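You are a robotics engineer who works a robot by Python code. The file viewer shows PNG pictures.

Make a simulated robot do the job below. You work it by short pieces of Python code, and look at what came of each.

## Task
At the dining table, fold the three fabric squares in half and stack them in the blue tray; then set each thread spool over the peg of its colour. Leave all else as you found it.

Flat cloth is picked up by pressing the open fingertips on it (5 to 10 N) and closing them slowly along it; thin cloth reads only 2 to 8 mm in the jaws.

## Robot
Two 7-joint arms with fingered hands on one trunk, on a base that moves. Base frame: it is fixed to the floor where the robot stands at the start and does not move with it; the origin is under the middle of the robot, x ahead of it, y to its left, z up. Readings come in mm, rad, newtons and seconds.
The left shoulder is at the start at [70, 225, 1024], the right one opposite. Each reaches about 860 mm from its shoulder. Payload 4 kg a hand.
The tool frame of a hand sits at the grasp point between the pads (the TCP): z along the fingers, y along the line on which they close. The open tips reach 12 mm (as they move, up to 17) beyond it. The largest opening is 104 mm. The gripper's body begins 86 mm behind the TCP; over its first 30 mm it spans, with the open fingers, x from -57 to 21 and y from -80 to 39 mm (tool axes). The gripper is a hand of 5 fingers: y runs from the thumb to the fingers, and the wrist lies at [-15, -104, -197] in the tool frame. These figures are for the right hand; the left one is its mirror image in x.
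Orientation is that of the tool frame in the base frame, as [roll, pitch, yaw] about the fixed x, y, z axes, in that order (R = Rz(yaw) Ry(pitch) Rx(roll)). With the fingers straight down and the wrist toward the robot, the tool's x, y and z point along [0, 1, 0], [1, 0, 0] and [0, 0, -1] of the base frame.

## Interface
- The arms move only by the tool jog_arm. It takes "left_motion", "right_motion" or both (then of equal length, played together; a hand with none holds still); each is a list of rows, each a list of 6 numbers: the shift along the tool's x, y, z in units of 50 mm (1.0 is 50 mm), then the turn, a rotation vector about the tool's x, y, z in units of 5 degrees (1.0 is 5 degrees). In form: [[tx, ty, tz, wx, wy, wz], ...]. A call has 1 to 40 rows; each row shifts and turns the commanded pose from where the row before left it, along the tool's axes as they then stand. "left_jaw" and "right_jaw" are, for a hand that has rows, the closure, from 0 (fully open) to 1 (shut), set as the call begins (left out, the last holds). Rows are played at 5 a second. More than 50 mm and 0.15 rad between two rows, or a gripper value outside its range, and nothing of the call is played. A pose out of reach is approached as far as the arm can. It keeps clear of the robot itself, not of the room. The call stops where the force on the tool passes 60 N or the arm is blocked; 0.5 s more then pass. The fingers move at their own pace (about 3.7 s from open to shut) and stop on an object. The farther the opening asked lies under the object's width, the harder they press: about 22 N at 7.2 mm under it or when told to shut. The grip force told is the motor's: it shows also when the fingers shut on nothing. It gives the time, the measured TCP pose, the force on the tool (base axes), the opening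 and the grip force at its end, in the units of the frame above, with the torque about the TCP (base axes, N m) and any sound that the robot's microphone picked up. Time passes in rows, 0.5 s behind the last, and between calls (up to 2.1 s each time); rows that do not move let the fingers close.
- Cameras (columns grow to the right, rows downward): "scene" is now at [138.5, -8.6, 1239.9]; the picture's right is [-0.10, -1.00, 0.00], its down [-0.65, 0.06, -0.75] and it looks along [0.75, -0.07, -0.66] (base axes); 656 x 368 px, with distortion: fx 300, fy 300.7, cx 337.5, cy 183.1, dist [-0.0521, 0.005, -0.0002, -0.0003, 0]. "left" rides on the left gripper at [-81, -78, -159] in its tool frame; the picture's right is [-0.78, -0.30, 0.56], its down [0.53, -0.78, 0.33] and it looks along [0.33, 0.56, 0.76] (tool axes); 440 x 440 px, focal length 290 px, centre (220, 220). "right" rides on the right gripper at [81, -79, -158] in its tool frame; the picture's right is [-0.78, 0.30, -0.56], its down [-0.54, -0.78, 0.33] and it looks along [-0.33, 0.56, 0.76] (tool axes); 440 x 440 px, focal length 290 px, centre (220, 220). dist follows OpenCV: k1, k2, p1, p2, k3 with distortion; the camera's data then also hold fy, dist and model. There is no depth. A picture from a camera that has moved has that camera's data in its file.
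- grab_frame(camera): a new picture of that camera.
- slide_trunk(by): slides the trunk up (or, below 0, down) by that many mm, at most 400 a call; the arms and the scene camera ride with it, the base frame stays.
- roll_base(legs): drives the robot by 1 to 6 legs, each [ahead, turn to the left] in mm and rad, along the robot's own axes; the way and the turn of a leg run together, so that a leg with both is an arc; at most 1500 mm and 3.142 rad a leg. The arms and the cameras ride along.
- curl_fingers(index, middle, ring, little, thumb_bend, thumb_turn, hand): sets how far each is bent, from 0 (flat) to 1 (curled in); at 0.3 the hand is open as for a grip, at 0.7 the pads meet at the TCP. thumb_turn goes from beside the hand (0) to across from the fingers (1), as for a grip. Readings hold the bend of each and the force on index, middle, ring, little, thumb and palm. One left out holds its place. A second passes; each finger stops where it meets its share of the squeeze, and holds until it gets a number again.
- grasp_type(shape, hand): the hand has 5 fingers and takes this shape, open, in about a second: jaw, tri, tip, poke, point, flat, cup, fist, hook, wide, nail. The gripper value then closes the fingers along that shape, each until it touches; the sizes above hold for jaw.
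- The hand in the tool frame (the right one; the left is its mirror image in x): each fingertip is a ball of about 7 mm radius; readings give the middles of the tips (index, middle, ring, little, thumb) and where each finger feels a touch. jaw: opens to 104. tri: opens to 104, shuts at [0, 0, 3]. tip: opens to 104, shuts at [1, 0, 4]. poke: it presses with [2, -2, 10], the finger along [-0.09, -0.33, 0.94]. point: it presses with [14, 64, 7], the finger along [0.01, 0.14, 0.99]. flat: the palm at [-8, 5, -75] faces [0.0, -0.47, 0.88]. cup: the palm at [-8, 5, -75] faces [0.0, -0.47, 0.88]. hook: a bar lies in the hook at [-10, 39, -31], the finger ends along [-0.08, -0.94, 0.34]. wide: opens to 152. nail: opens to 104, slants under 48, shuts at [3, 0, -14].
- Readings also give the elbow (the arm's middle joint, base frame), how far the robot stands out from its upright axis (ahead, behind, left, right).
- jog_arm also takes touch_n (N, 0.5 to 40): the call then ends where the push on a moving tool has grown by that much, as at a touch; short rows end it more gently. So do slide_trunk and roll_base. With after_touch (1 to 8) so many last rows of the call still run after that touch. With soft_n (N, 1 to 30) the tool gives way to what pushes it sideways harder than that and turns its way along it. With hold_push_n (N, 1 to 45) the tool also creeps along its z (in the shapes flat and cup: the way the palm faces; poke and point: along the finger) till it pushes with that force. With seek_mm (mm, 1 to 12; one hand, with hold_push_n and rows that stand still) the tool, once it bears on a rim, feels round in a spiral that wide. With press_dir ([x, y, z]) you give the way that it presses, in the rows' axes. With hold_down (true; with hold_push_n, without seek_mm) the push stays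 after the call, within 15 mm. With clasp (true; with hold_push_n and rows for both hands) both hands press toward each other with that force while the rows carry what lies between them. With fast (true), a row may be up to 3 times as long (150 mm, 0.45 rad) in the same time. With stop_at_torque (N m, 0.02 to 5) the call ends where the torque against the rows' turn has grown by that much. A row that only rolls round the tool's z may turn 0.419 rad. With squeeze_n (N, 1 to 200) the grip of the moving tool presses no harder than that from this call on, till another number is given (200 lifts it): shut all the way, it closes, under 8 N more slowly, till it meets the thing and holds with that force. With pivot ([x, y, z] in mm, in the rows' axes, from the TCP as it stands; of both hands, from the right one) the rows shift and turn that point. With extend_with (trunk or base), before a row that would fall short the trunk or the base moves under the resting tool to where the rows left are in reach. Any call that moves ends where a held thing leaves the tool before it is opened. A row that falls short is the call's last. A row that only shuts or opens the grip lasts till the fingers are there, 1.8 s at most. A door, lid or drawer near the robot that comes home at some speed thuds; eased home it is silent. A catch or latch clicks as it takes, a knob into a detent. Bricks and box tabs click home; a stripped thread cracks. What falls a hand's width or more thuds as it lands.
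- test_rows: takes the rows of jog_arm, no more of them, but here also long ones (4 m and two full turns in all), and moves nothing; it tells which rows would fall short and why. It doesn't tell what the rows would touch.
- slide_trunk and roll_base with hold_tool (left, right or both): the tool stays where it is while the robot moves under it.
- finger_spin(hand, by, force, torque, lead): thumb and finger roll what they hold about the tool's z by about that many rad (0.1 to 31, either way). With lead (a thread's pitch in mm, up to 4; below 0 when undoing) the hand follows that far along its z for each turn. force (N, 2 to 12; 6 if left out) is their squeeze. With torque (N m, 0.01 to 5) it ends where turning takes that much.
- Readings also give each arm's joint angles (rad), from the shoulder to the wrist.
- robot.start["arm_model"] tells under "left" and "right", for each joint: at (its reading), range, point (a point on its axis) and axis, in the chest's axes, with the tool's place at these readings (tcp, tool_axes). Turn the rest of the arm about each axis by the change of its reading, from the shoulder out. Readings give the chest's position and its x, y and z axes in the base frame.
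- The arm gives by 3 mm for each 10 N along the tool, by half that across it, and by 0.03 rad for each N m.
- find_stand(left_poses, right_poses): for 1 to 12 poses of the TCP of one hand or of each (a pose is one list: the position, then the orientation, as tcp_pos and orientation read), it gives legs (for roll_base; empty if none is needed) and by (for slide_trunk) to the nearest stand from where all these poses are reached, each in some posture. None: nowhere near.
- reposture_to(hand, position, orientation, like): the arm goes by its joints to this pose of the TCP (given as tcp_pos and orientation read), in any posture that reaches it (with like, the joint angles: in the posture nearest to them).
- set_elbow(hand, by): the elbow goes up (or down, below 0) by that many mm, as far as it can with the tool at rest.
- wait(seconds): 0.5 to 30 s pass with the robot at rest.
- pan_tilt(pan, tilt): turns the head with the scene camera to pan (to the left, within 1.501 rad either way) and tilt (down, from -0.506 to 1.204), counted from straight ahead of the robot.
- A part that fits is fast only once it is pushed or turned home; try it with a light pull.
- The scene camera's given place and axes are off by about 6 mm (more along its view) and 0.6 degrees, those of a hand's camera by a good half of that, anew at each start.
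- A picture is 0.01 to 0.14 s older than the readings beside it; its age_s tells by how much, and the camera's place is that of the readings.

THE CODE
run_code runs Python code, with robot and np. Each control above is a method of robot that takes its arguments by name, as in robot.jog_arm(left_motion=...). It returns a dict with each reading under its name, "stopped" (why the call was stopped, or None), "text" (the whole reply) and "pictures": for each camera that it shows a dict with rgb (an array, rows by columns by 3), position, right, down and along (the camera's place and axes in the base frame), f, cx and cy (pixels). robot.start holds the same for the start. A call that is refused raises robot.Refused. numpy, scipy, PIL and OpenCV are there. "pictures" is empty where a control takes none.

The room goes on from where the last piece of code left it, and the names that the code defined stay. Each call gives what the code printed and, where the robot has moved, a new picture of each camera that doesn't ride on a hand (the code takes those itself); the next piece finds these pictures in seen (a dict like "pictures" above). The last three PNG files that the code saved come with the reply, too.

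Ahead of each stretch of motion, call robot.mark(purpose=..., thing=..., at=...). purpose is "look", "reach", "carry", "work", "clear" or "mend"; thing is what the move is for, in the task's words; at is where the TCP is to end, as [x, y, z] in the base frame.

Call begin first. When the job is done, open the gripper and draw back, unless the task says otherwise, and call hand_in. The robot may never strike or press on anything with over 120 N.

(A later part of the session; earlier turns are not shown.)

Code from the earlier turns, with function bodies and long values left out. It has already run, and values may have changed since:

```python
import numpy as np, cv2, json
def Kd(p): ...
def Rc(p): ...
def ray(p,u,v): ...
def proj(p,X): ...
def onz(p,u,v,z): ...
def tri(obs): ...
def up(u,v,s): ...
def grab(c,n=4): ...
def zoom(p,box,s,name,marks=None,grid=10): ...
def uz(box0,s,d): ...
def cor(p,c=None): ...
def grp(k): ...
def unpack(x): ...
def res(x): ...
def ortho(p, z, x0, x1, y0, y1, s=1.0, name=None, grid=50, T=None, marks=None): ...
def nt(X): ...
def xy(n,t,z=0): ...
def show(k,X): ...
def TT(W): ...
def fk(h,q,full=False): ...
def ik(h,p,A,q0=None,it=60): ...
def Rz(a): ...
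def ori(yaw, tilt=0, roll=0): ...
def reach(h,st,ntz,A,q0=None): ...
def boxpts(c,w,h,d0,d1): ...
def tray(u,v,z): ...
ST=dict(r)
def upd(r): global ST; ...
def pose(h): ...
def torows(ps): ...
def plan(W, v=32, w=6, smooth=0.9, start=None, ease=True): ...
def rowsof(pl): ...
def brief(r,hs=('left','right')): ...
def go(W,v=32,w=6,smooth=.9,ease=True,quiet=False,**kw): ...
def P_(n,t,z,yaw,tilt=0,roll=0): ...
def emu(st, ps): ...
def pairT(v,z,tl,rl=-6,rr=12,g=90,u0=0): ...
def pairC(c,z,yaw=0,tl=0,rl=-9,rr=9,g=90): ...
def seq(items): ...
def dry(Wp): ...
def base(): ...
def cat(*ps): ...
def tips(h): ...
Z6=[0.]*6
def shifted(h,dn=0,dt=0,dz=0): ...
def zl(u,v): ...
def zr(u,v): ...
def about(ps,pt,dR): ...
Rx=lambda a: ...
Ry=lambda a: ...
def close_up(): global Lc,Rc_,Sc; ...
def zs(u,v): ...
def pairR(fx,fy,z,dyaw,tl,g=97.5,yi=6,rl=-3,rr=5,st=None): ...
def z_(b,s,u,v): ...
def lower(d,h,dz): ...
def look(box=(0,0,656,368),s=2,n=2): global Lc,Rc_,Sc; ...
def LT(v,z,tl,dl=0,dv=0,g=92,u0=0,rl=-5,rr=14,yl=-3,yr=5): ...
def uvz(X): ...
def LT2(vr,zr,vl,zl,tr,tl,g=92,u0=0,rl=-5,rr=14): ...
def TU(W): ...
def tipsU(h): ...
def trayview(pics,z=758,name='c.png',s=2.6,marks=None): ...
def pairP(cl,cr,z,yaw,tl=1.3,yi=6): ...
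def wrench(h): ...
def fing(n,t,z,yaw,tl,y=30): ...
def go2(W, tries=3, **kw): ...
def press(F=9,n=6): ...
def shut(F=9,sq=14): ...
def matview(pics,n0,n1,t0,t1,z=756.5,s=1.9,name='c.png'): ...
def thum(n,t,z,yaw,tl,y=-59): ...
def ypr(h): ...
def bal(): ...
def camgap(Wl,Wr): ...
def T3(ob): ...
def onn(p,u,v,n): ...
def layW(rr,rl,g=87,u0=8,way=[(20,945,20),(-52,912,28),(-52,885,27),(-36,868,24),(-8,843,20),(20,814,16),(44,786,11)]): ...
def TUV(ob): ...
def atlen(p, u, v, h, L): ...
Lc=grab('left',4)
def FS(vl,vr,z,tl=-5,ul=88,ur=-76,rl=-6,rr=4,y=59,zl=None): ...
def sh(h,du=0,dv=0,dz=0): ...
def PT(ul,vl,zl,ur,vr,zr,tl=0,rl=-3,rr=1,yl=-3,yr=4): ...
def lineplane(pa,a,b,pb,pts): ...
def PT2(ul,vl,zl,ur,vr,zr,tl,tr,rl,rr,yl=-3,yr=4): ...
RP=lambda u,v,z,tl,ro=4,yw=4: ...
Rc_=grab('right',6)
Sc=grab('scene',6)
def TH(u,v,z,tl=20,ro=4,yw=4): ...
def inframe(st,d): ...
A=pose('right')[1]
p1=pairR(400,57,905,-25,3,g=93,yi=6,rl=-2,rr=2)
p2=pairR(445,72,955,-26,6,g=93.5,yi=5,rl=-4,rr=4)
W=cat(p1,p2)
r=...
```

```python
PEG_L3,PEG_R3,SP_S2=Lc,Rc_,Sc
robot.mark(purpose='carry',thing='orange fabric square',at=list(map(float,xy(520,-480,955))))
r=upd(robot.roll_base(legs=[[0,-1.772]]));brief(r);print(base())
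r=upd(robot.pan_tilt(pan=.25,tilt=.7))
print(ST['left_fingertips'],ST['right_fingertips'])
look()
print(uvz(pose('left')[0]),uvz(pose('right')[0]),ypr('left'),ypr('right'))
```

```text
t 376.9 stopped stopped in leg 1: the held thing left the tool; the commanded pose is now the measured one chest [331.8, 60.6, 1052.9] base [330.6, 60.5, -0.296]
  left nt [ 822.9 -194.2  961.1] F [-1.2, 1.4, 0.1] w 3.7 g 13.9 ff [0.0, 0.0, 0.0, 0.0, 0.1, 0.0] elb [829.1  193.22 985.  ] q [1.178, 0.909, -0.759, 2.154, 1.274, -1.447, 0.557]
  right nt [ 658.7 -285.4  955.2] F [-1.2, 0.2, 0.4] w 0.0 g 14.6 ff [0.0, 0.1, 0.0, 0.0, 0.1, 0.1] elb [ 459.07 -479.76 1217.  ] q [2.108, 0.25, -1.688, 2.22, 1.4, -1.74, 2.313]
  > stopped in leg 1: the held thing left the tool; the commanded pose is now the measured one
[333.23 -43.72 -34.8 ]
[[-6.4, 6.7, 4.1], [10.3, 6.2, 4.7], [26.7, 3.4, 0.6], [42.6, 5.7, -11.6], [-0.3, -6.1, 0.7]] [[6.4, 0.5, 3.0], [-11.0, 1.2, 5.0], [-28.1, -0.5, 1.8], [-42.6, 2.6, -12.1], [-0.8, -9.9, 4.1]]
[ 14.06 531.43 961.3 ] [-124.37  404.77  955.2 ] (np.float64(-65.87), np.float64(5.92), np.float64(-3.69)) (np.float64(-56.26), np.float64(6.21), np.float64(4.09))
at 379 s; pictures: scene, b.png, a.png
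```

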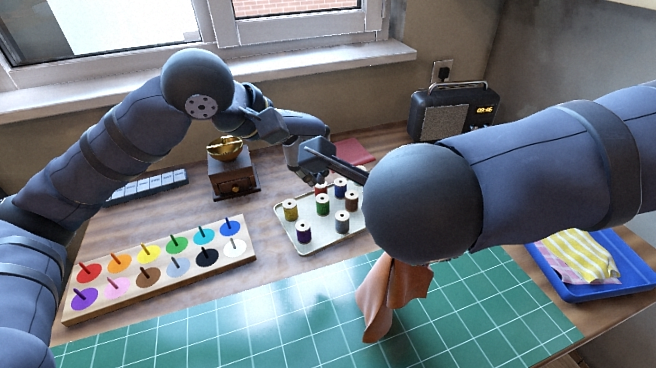

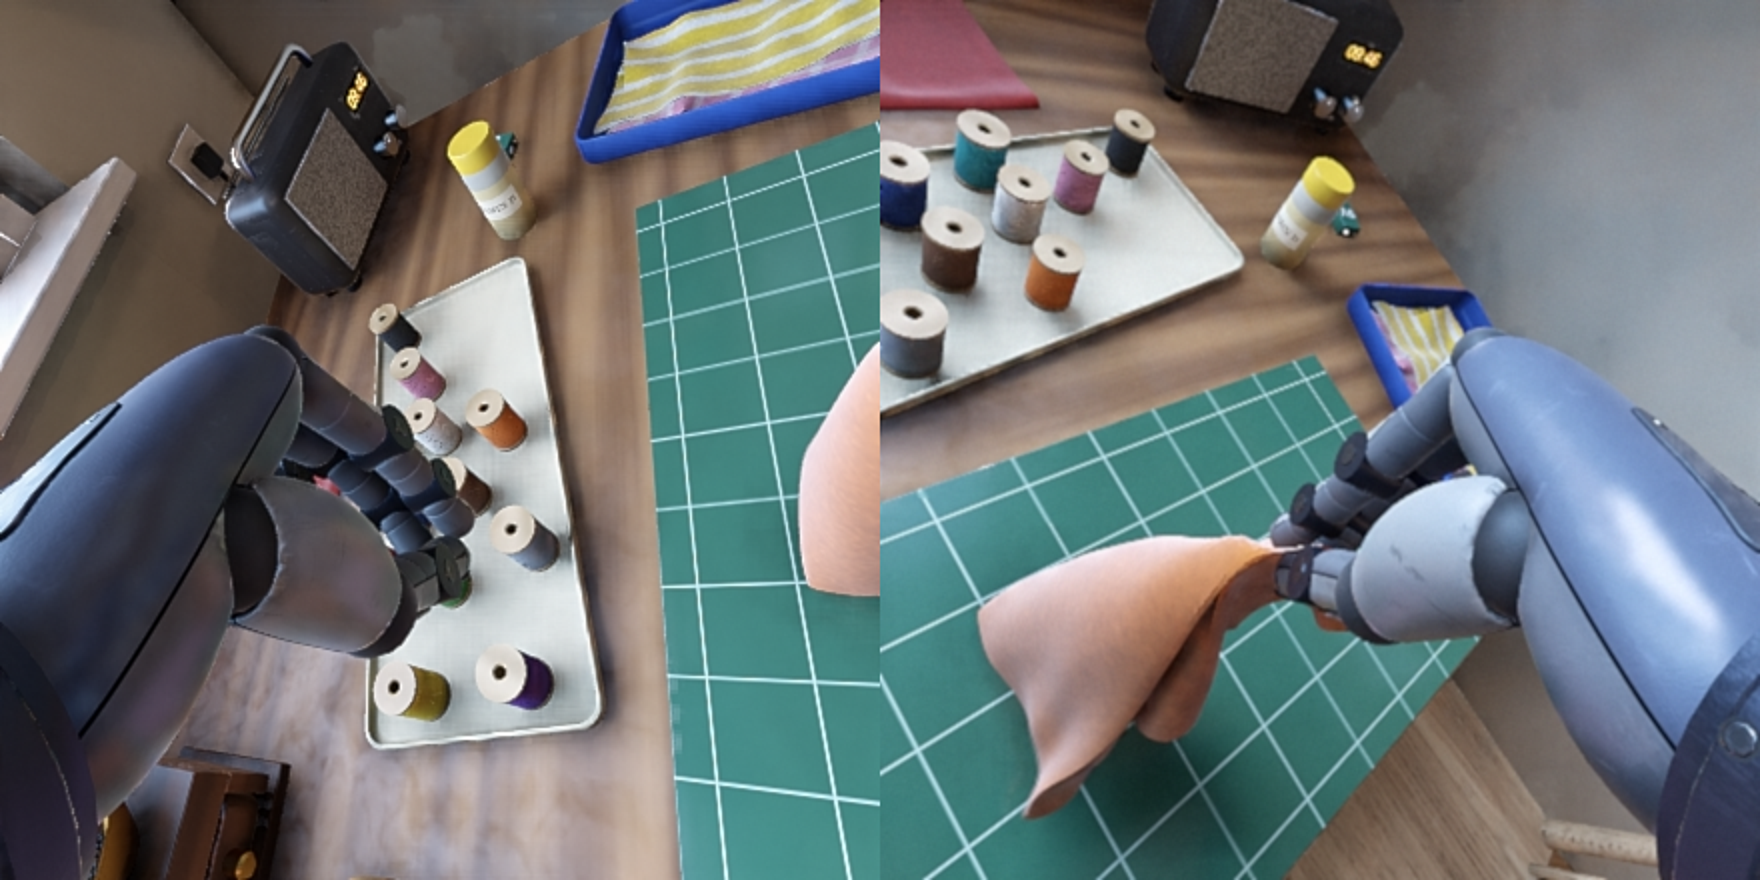

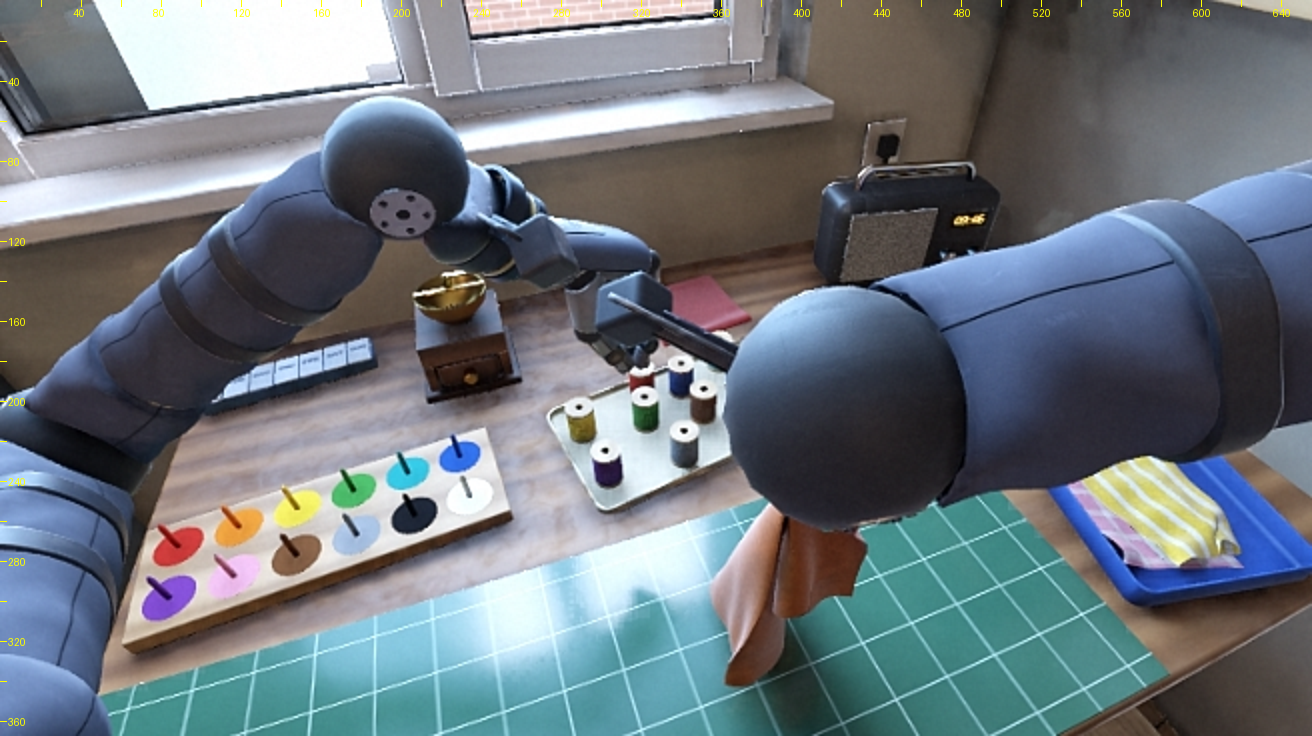

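```python
Lc=grab('left',4);Rc_=grab('right',4);Sc=grab('scene',4)
SPL,SPR,SPS=Lc,Rc_,Sc
zoom(Sc,(330,230,460,360),7,'a.png',grid=10)
zoom(Rc_,(30,240,250,430),5,'b.png',grid=10)
zoom(Lc,(360,150,440,320),5,'c.png',grid=10)
print(T3([(cor(Rc_),51,304),(cor(Sc),356,293),(cor(Lc),404,293)]),T3([(cor(Rc_),51,304),(cor(Lc),404,293)]))
print(T3([(cor(Rc_),75,409),(cor(Sc),363,342)]))
print(tips('right'),nt(Rc_['position']),nt(Lc['position']),nt(Sc['position']))
```

```text
[ 723.9 -231.8  755.5] [ 723.7 -232.1  757.7]
[ 626.9 -203.1  787.4]
[[ 664.18 -283.17  952.73]
 [ 650.45 -293.6   949.59]
 [ 635.02 -301.62  951.37]
 [ 623.11 -311.61  964.46]
 [ 652.63 -278.66  950.01]] [ 663.68 -167.23 1109.6 ] [ 719.1  -137.38 1116.  ] [ 458.93 -104.25 1270.3 ]
at 379 s; pictures: a.png, b.png, c.png
```

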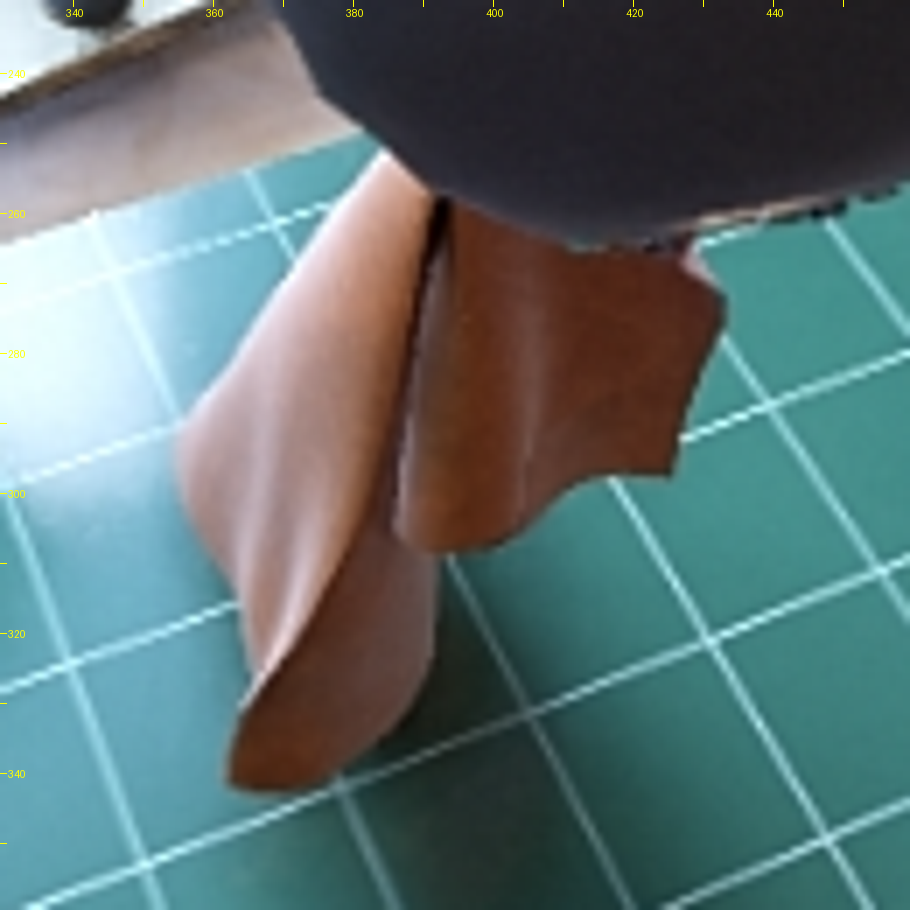

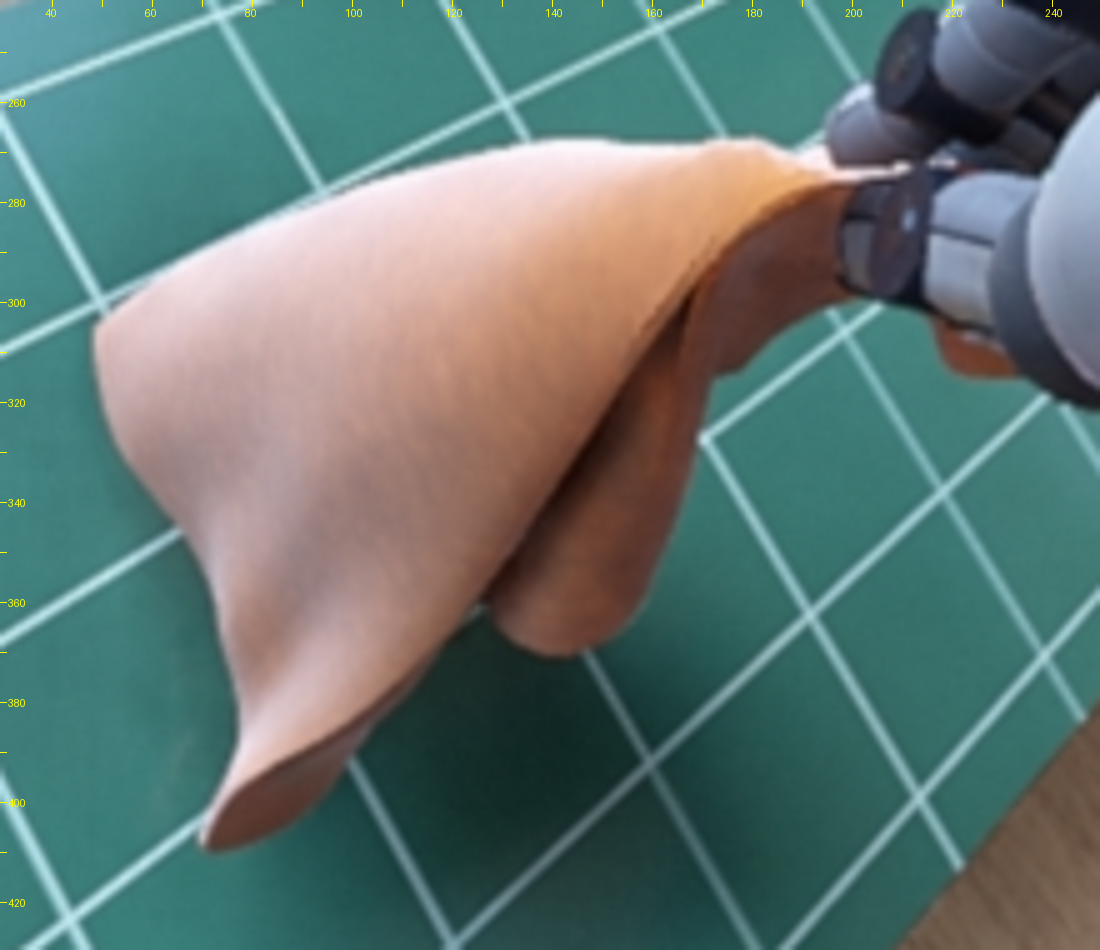

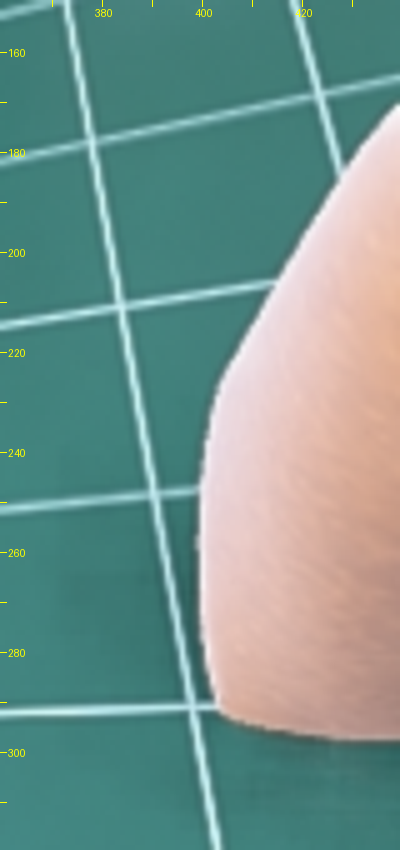

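```python
Rr=P_(657,-283,1038,-40,10,0)
Ll=P_(738,-182,905,-40,4,-55)
mid={'left':P_(790,-170,945,-55,5,-25),'right':P_(658,-284,1000,-48,8,2)}
W=cat(mid,{'left':Ll,'right':Rr})
print(camgap(mid['left'],mid['right']),camgap(Ll,Rr))
r=dry(W)
if 'every row' in r['text']:
    robot.mark(purpose='mend',thing='orange fabric square',at=list(map(float,Ll[0])))
    r=go(W,v=14,w=6,left_jaw=.1);print(ST['right_fingertips'])
    look()
```

```text
(np.float64(109.6), array([ 84.7,  61.6, -32.3])) (np.float64(181.2), array([  95.4,   92.6, -123.2]))
    ['every row is in reach']
t 381.4 stopped None chest [331.5, 59.4, 1052.9] base [330.6, 60.5, -0.296]
  left nt [ 738.3 -181.8  905.4] F [-1.5, 2.5, -2.0] w 96.2 g 0.0 ff [0.1, 0.0, 0.0, 0.0, 0.2, 0.0] elb [741.37 328.62 965.  ] q [0.387, 1.286, -0.517, 2.426, 1.199, -0.553, 1.239]
  right nt [ 657.  -282.7 1037.9] F [0.2, 0.1, -1.6] w 0.0 g 13.9 ff [0.1, 0.0, 0.0, 0.1, 0.1, 0.0] elb [ 419.01 -489.98 1245.  ] q [2.22, 0.346, -1.529, 2.192, 1.454, -1.716, 1.902]
  > left joints allow a turn about the tool's z of: [0.175, -1.92]
  > right joints allow a turn about the tool's z of: [1.92, -4.538]
[[6.4, 0.5, 3.0], [-11.0, 1.2, 5.0], [-28.1, -0.5, 1.8], [-42.6, 2.6, -12.1], [-0.8, -9.9, 4.1]]
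at 382 s; pictures: scene, b.png, a.png
```

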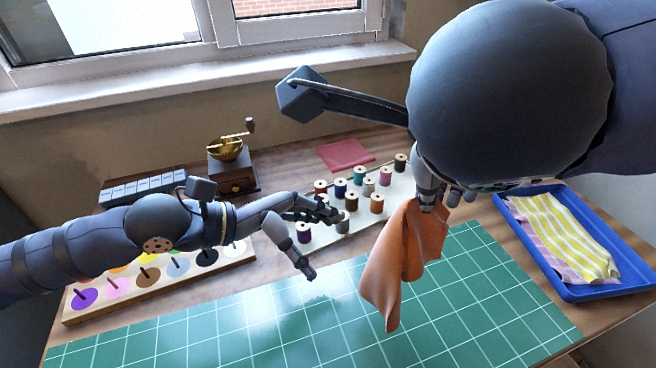

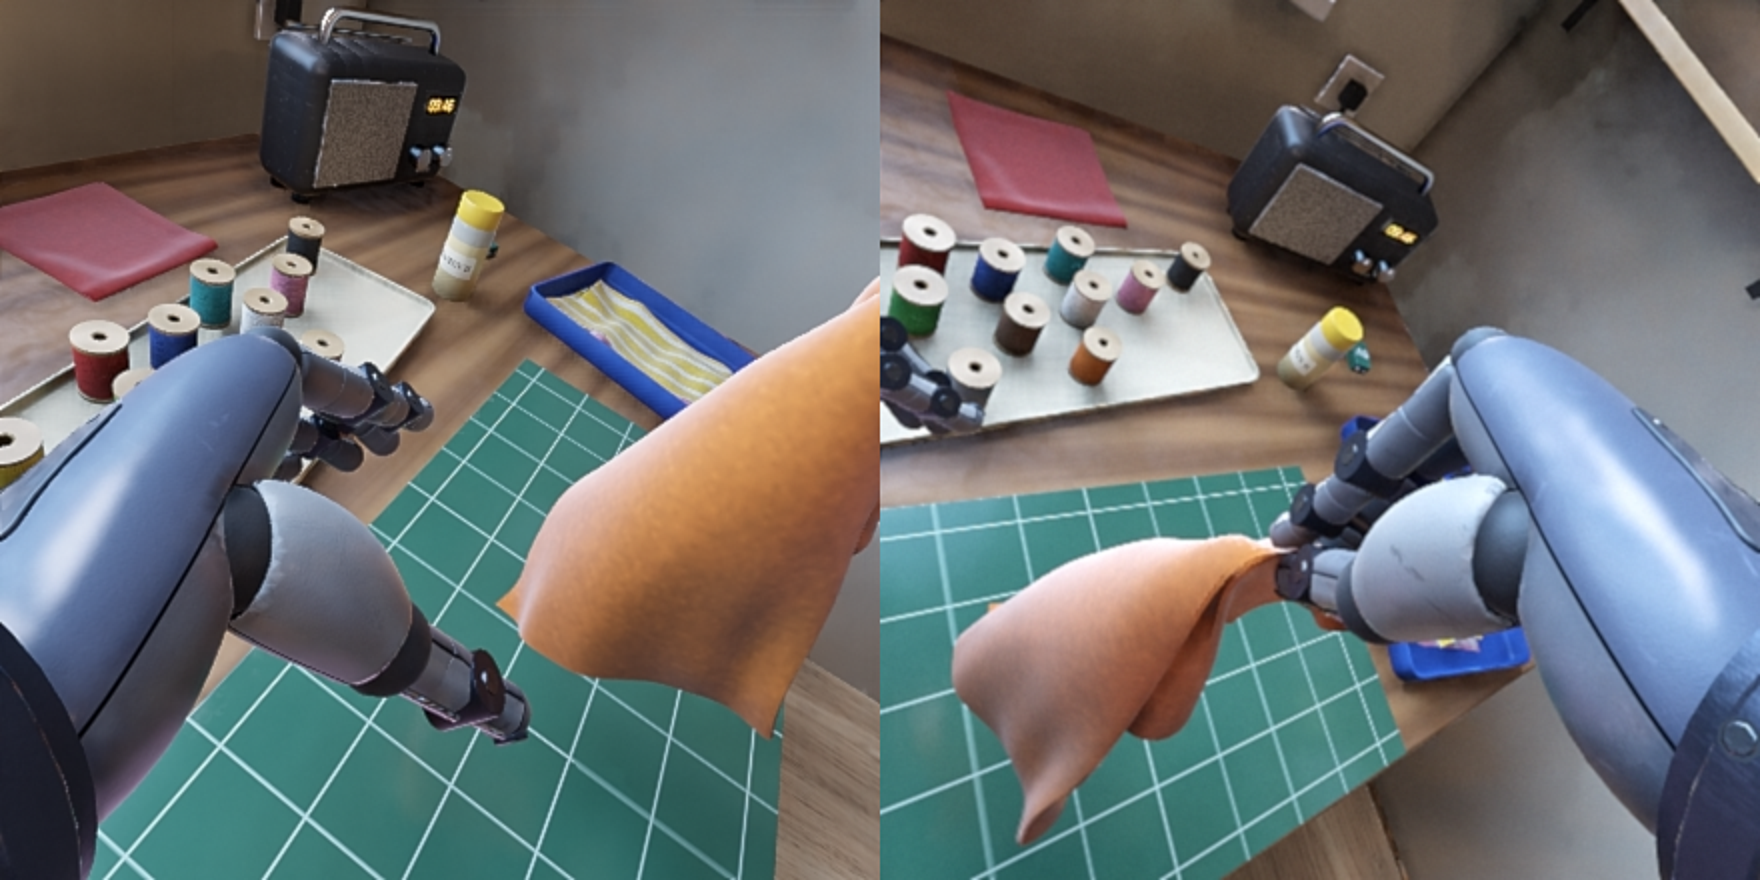

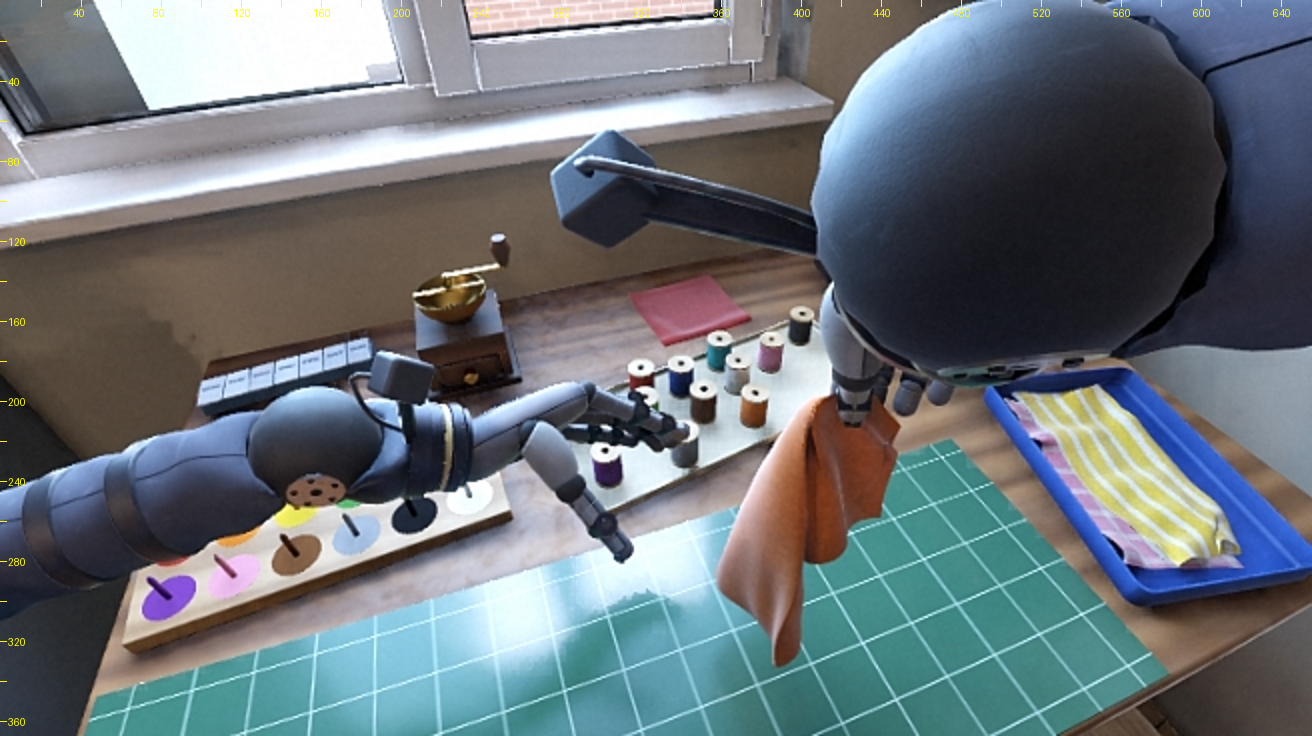

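```python
Lc=grab('left',4);Rc_=grab('right',4);Sc=grab('scene',4)
SPL2,SPR2,SPS2=Lc,Rc_,Sc
zoom(Sc,(340,190,460,345),6,'a.png',grid=10)
zoom(Rc_,(20,240,250,440),5,'b.png',grid=10)
zoom(Lc,(230,130,440,390),4,'c.png',grid=10)
g=(tips('right')[0]+tips('right')[1])/4+tips('right')[4]/2;print(g)
for nm,ob in dict(C=[(cor(Rc_),54.5,302),(cor(Lc),249,302)],B=[(cor(Rc_),72,421),(cor(Lc),384,369)],B3=[(cor(Rc_),72,421),(cor(Lc),384,369),(cor(Sc),390,333)]).items():
    X=T3(ob);print(nm,X,np.linalg.norm(X-g),tri(ob))
```

```text
[ 653.07 -281.51 1033.14]
C [ 708.5 -237.7  824.5] 220.28002613377663 (array([747.21,  -9.12, 824.49]), [1.7, 1.7])
B [ 597.4 -224.3  869.3] 182.25454904206322 (array([637.44, -30.43, 869.33]), [0.5, 0.5])
B3 [ 597.4 -223.5  869.2] 182.59701097652191 (array([637.12, -29.72, 869.22]), [1.2, 0.4, 1.5])
at 382 s; pictures: a.png, b.png, c.png
```

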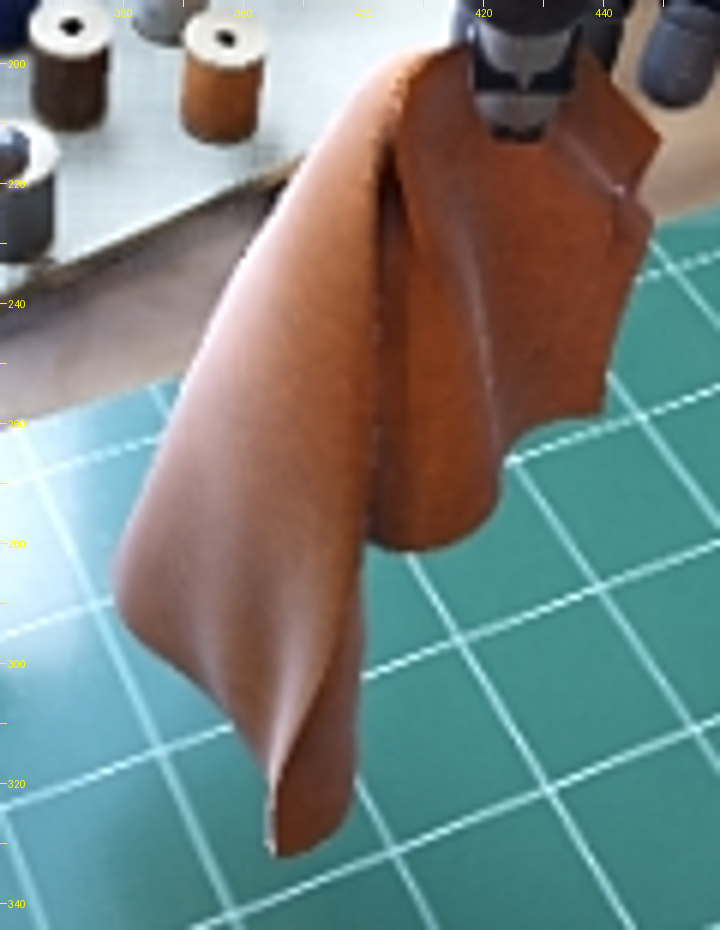

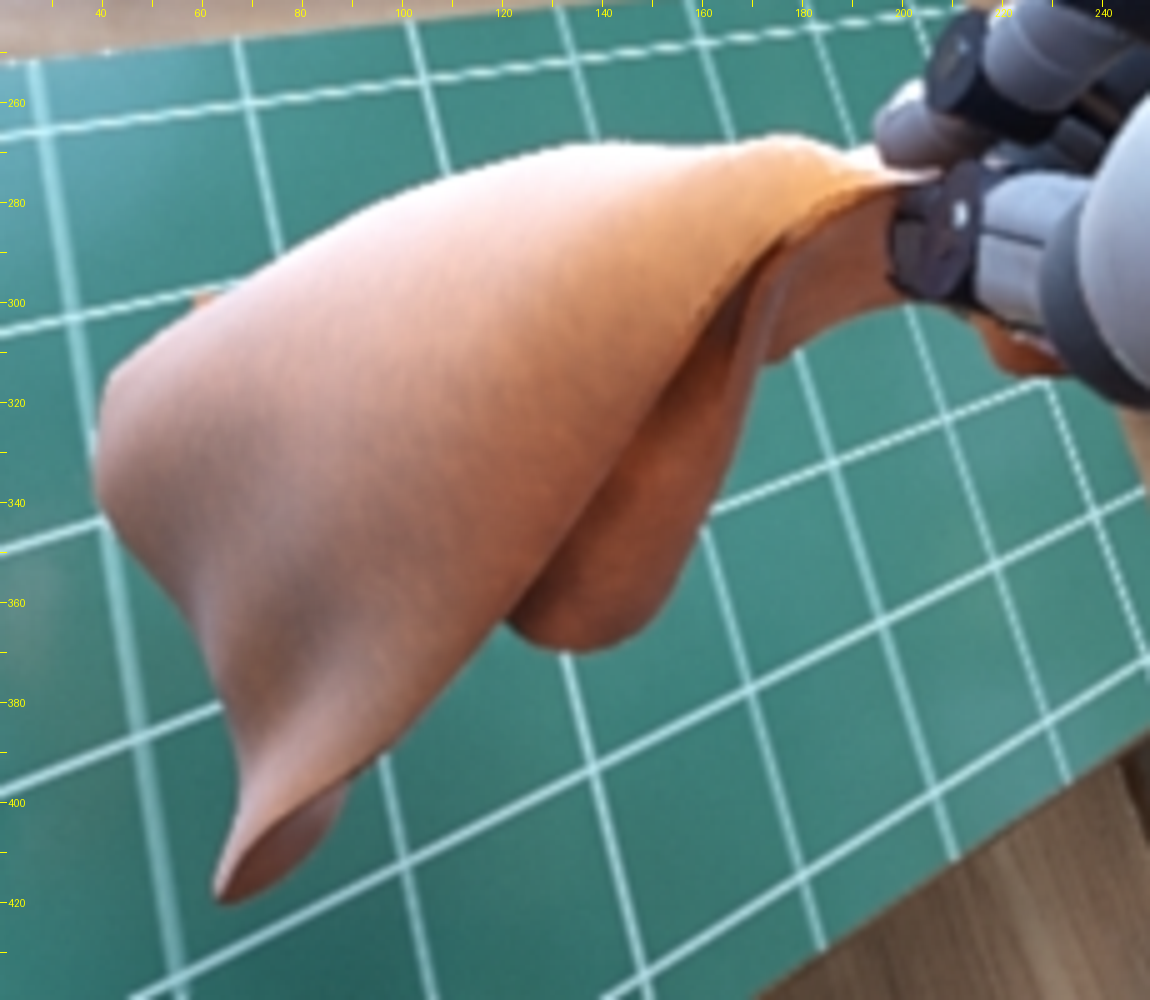

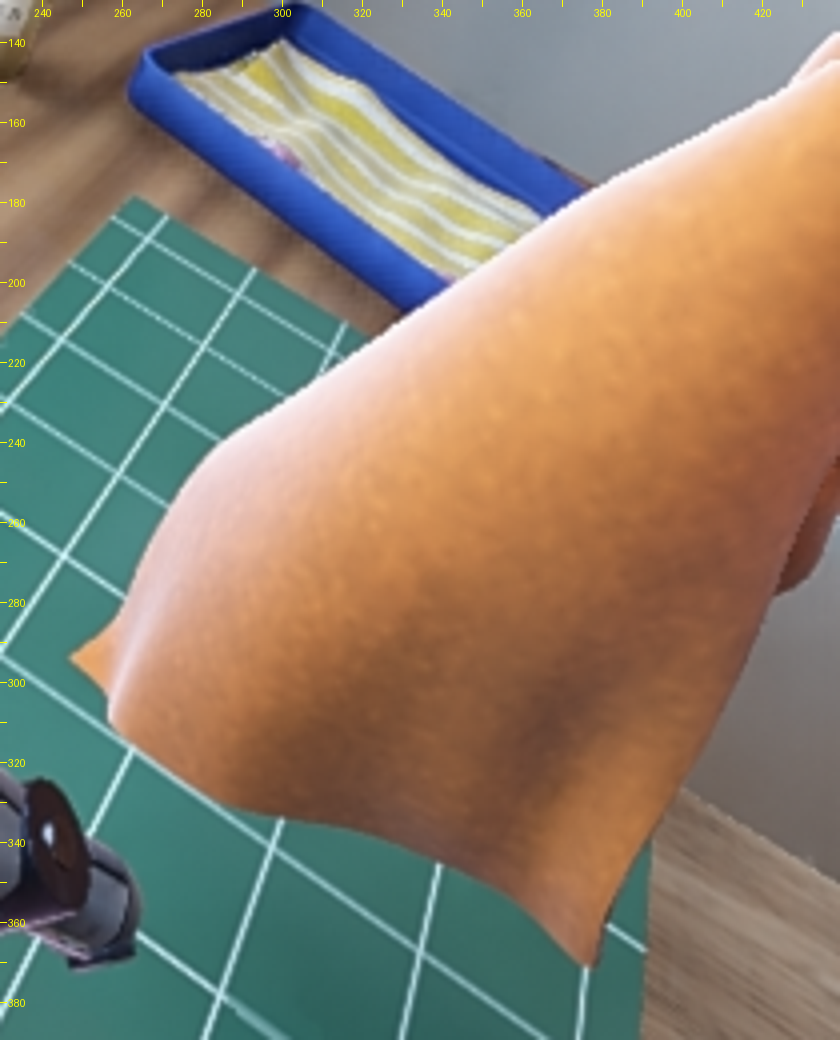

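```python
a=grab('left',1)
for i in range(12): b=grab('left',1)
Lc=grab('left',2);Rc_=grab('right',2);Sc=grab('scene',2);L2_=grab('left',2)
def omask(p):
    im=cv2.GaussianBlur(p['rgb'],(3,3),0).astype(int);return ((im[...,0]-im[...,1])>8)
for x in (a,b,Lc,L2_):
    m=omask(x)[280:400,300:400];vs,us=np.nonzero(m[:,:88]);print(vs.max()+280,us[vs.argmax()]+300)
zoom(Sc,(340,190,460,345),6,'a.png',grid=10)
zoom(Rc_,(20,240,250,440),5,'b.png',grid=10)
zoom(Lc,(230,200,440,390),5,'c.png',grid=10)
```

```text
371 377
371 377
371 377
371 377
at 382 s; pictures: a.png, b.png, c.png
```

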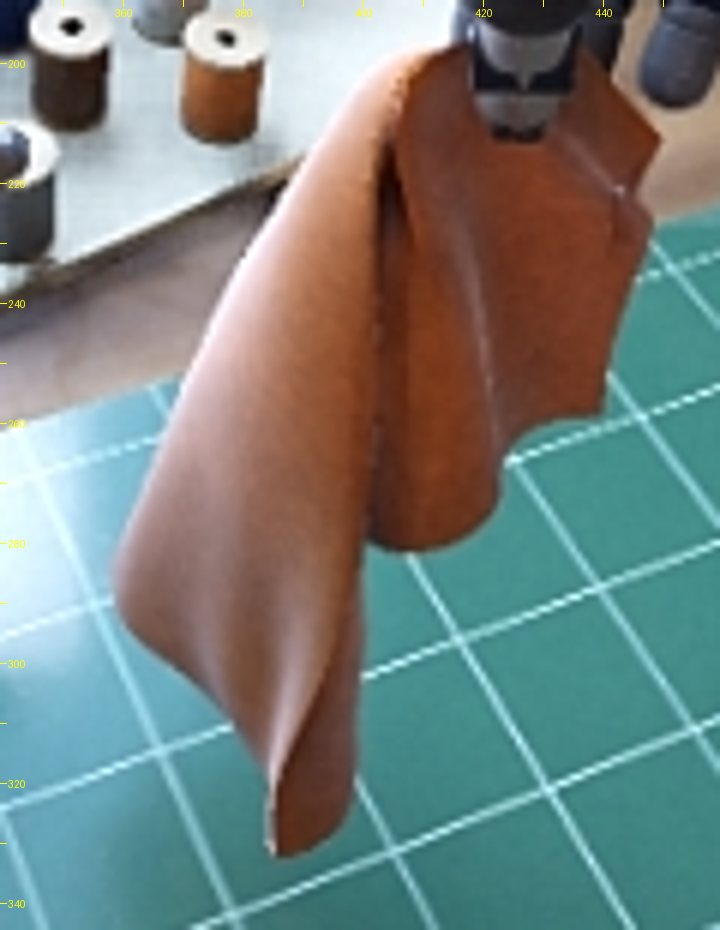

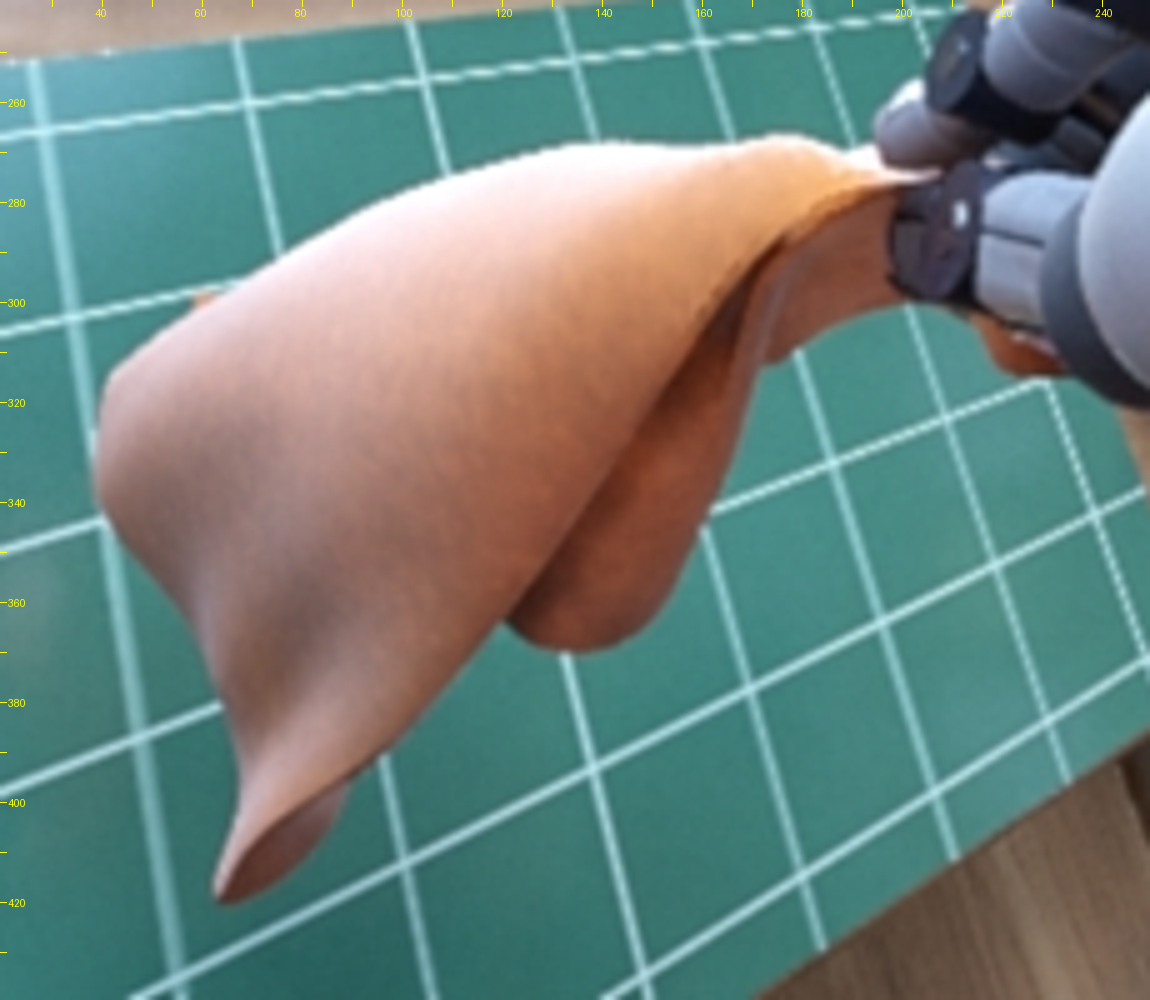

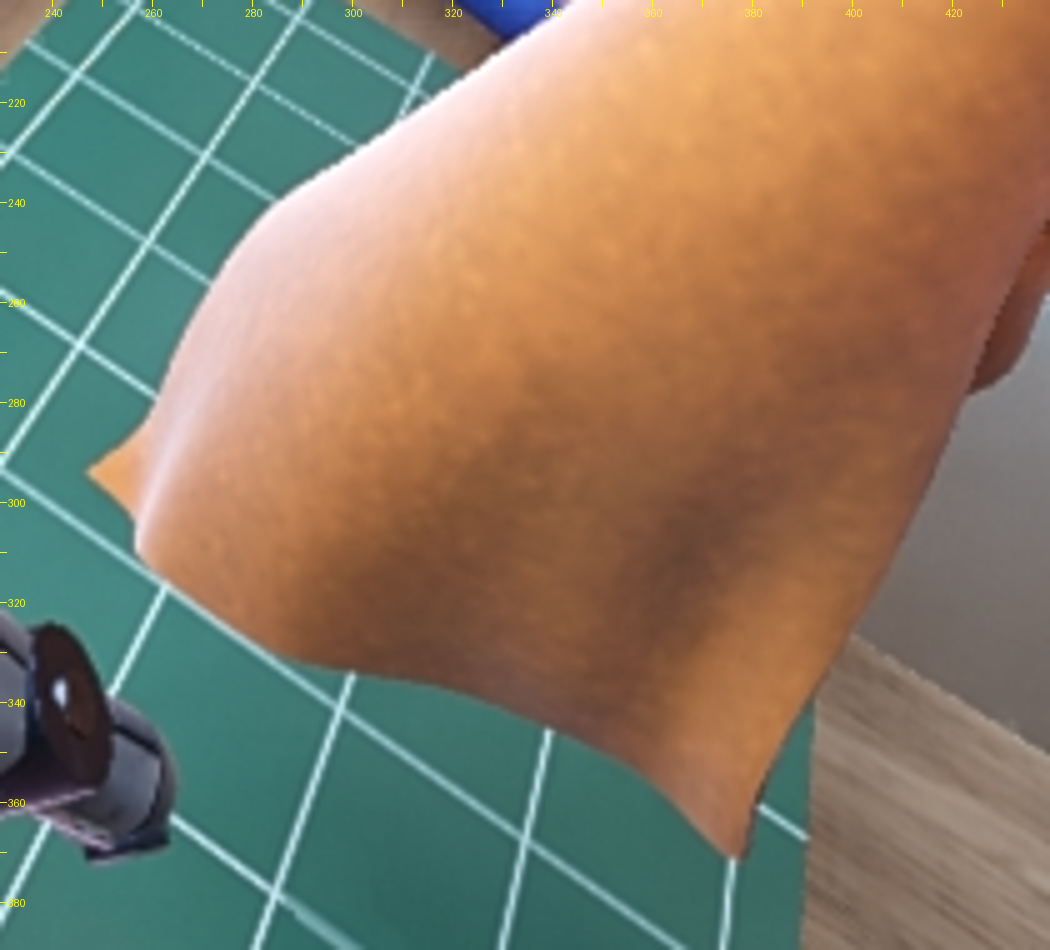

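```python
L_,R_,S_=cor(Lc),cor(Rc_),cor(Sc)
for nm,ob in dict(C=[(R_,58,299),(L_,247,294)],B=[(R_,63.5,419),(L_,377,371)],B3=[(R_,63.5,419),(L_,377,371),(S_,386,332)],NRcorner=[(R_,172,312),(S_,439.5,258)],flute=[(R_,134,370),(S_,410,281)]).items():
    X=T3(ob);print(nm,X,np.linalg.norm(X-g).round(),tri(ob)[1])
def dens(P,k=20):
    P=np.array(P,float);return np.concatenate([np.linspace(P[i],P[i+1],k,endpoint=False) for i in range(len(P)-1)]+[P[-1:]])
eR=dens([(45,312),(41,316),(39,325),(39,338),(45,348),(55,360),(62,374),(66,386),(67,398),(65,408),(63,418)])
eS=dens([(359,287),(360,292),(365,297),(372,303),(378,310),(383,317),(384,325),(385,332)])
E=[]
for u,v in [(257,309),(262,316),(275,324),(288,331),(300,334),(320,337),(340,345),(357,353),(368,364),(377,371)]:
    o,d=ray(L_,u,v);s=np.arange(150,400,.5);Xs=o+s[:,None]*d
    dr=np.min(np.linalg.norm(proj(R_,Xs)[:,None]-eR[None],axis=2),1);ds=np.min(np.linalg.norm(proj(S_,Xs)[:,None]-eS[None],axis=2),1)
    i=np.argmin(dr+ds);X=nt(Xs[i]);E.append(X);print((u,v),X.round(0),np.linalg.norm(X-g).round(),dr[i].round(1),ds[i].round(1),nt(Xs[np.argmin(ds)]).round(0))
E=np.array(E);print(np.r_[0,np.cumsum(np.linalg.norm(np.diff(E,axis=0),axis=1))].round())
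```

```text
C [ 712.5 -242.4  825.2] 220.0 [0.2, 0.2]
B [ 602.  -218.9  868.6] 183.0 [0.1, 0.1]
B3 [ 601.3 -219.1  867.2] 185.0 [0.7, 0.7, 1.0]
NRcorner [ 654.7 -326.3  905.1] 136.0 [1.1, 1.1]
flute [ 618.8 -252.9  943.2] 100.0 [1.4, 1.4]
(257, 309) [ 699. -225.  838.] 208.0 0.1 6.5 [ 698. -228.  834.]
(262, 316) [ 692. -220.  840.] 206.0 0.3 2.9 [ 692. -222.  838.]
(275, 324) [ 681. -216.  847.] 199.0 0.2 0.5 [ 681. -215.  849.]
(288, 331) [ 669. -217.  849.] 196.0 0.1 0.4 [ 670. -214.  852.]
(300, 334) [ 660. -220.  851.] 193.0 0.1 0.5 [ 661. -215.  856.]
(320, 337) [ 646. -223.  858.] 185.0 0.3 1.3 [ 650. -214.  870.]
(340, 345) [ 630. -226.  860.] 183.0 0.2 1.3 [ 632. -222.  865.]
(357, 353) [ 618. -225.  866.] 180.0 0.3 1.3 [ 619. -223.  868.]
(368, 364) [ 608. -221.  867.] 183.0 0.4 1.1 [ 609. -220.  868.]
(377, 371) [ 603. -218.  870.] 182.0 1.3 0.3 [ 603. -217.  871.]
[  0.   9.  23.  35.  45.  61.  77.  91. 101. 108.]
at 382 s; pictures: none, as the robot has not moved
```

```python
def curve3(pa,ptsa,pb,ptsb,lo=150,hi=600):
    eb=dens(ptsb);out=[]
    for u,v in ptsa:
        o,d=ray(pa,u,v);s=np.arange(lo,hi,.5);Xs=o+s[:,None]*d
        e=np.min(np.linalg.norm(proj(pb,Xs)[:,None]-eb[None],axis=2),1);i=e.argmin();out.append(nt(Xs[i]));print((u,v),out[-1].round(0),e[i].round(1),np.linalg.norm(out[-1]-g).round())
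    return np.array(out)
print('ridge');RD=curve3(S_,[(385,326),(386,317),(393,300),(398,270),(401,240),(403,218)],R_,[(63,417),(70,407),(80,399),(97,389),(122,362),(150,320),(170,292),(182,281)])
print('near edge');curve3(S_,[(389,332),(394,329),(398,323),(399,315),(399,305)],R_,[(63,419),(68,420),(76,417),(83,409),(89,396)])
print('far side');curve3(L_,[(257,305),(261,280),(270,257),(283,240),(310,223)],R_,[(39,338),(39,325),(41,316),(50,308),(62,299),(75,292),(92,282),(110,275),(135,268)])
```

```text
ridge
(385, 326) [ 605. -218.  876.] 0.2 176.0
(386, 317) [ 610. -221.  889.] 0.2 162.0
(393, 300) [ 615. -230.  918.] 0.2 132.0
(398, 270) [ 627. -237.  963.] 0.6 88.0
(401, 240) [ 642. -244.  997.] 0.6 53.0
(403, 218) [ 652. -249. 1022.] 0.5 35.0
near edge
(389, 332) [ 600. -222.  866.] 0.1 185.0
(394, 329) [ 600. -230.  868.] 0.1 181.0
(398, 323) [ 607. -240.  864.] 0.1 180.0
(399, 315) [ 610. -241.  880.] 3.5 164.0
(399, 305) [ 611. -237.  909.] 9.8 139.0
far side
(257, 305) [ 701. -228.  838.] 0.1 207.0
(261, 280) [ 709. -249.  846.] 0.2 198.0
(270, 257) [ 714. -267.  861.] 0.3 183.0
(283, 240) [ 713. -277.  880.] 0.1 165.0
(310, 223) [ 703. -267.  919.] 0.2 126.0
at 382 s; pictures: none, as the robot has not moved
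```

```python
def cand(rho,off=-8,roll=-60,dz=0,back=55,dn=0,dt=0):
    c=np.array([657.+dn,-283+dt]);R2=Rz(rho)[:2,:2]
    rid=c+R2@(np.array([611,-222.])-np.array([657,-283.]));al=133+rho
    inw=-np.array([np.cos(np.radians(al)),np.sin(np.radians(al))])
    A=ori(al+off-90,0,roll);pg=xy(*(rid+16*inw),893+dz)
    return P_(*c,1038+dz,-40+rho,10,0),(pg-back*A[:,2],A),(pg,A)
for rho in(-25,-40,-55):
    Rr,pre,gr=cand(rho);print(rho,nt(pre[0]).round(),nt(gr[0]).round(),camgap(pre,Rr),camgap(gr,Rr))
    r=dry({'left':[pre,gr],'right':[Rr,Rr]})
```

```text
-25 [ 638. -177.  920.] [ 646. -223.  893.] (np.float64(188.8), array([-141.9,   59. , -109.7])) (np.float64(191.9), array([-133.6,   12.1, -137.2]))
    ['left hand would fall short: row 1, 2 (row 1: joint 4 at its end (1 is at the shoulder); short by 92.0 mm and 0.803 rad; the last pose is in reach with the trunk moved by 150.0 mm; with extend_with the robot looks for a place from which the rows are in reach)']
-40 [ 666. -175.  920.] [ 662. -223.  893.] (np.float64(188.8), array([-121.8,   93.7, -109.7])) (np.float64(191.9), array([-125.9,   46.2, -137.2]))
    ['left hand would fall short: row 1, 2 (row 1: joint 4 at its end (1 is at the shoulder); short by 64.0 mm and 0.524 rad; the last pose is in reach with the trunk moved by 150.0 mm; with extend_with the robot looks for a place from which the rows are in reach)']
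-55 [ 694. -181.  920.] [ 677. -226.  893.] (np.float64(188.8), array([ -93.4,  122. , -109.7])) (np.float64(191.9), array([-109.7,   77.3, -137.2]))
    ['left hand would fall short: row 1, 2 (row 1: joint 4 at its end (1 is at the shoulder); short by 36.0 mm and 0.279 rad; the last pose is in reach with the trunk moved by 100.0 mm; with extend_with the robot looks for a place from which the rows are in reach)']
at 382 s; pictures: scene
```

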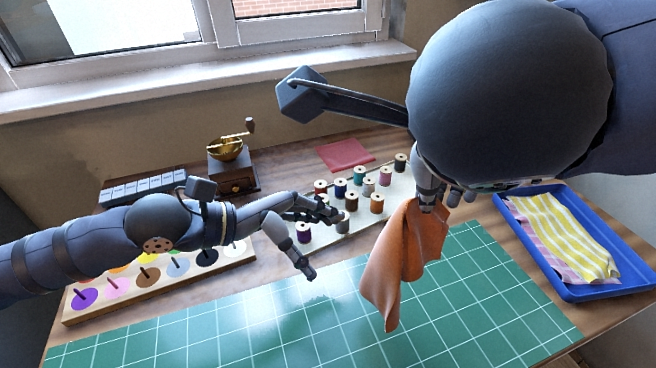

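```python
for rho,dn,dt in((-30,50,-130),(-40,45,-100),(-50,30,-90),(-40,60,-140)):
    Rr,pre,gr=cand(rho,dn=dn,dt=dt);print(rho,nt(Rr[0]).round(),nt(pre[0]).round(),nt(gr[0]).round(),camgap(pre,Rr),camgap(gr,Rr))
    r=dry({'left':[pre,gr],'right':[Rr,Rr]})
```

```text
-30 [ 707. -413. 1038.] [ 697. -305.  920.] [ 701. -353.  893.] (np.float64(188.8), array([-136.2,   71.1, -109.7])) (np.float64(191.9), array([-132. ,   23.7, -137.2]))
    ['left hand would fall short: row 1, 2 (row 1: joint 4 at its end (1 is at the shoulder); short by 105.0 mm and 0.628 rad; another posture of the arm reaches the last pose; with extend_with the robot looks for a place from which the rows are in reach)']
-40 [ 702. -383. 1038.] [ 711. -275.  920.] [ 707. -323.  893.] (np.float64(188.8), array([-121.8,   93.7, -109.7])) (np.float64(191.9), array([-125.9,   46.2, -137.2]))
    ['left hand would fall short: row 1, 2 (row 1: joint 4 at its end (1 is at the shoulder); short by 73.0 mm and 0.454 rad; another posture of the arm reaches the last pose; with extend_with the robot looks for a place from which the rows are in reach)']
-50 [ 687. -373. 1038.] [ 715. -268.  920.] [ 702. -314.  893.] (np.float64(188.8), array([-103.6,  113.4, -109.7])) (np.float64(191.9), array([-116. ,   67.4, -137.2]))
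    ['left hand would fall short: row 1 (row 1: joint 4 at its end (1 is at the shoulder); short by 52.0 mm and 0.262 rad; another posture of the arm reaches the last pose; with extend_with the robot looks for a place from which the rows are in reach)']
-40 [ 717. -423. 1038.] [ 726. -315.  920.] [ 722. -363.  893.] (np.float64(188.8), array([-121.8,   93.7, -109.7])) (np.float64(191.9), array([-125.9,   46.2, -137.2]))
    ['every row is in reach']
at 382 s; pictures: scene
```

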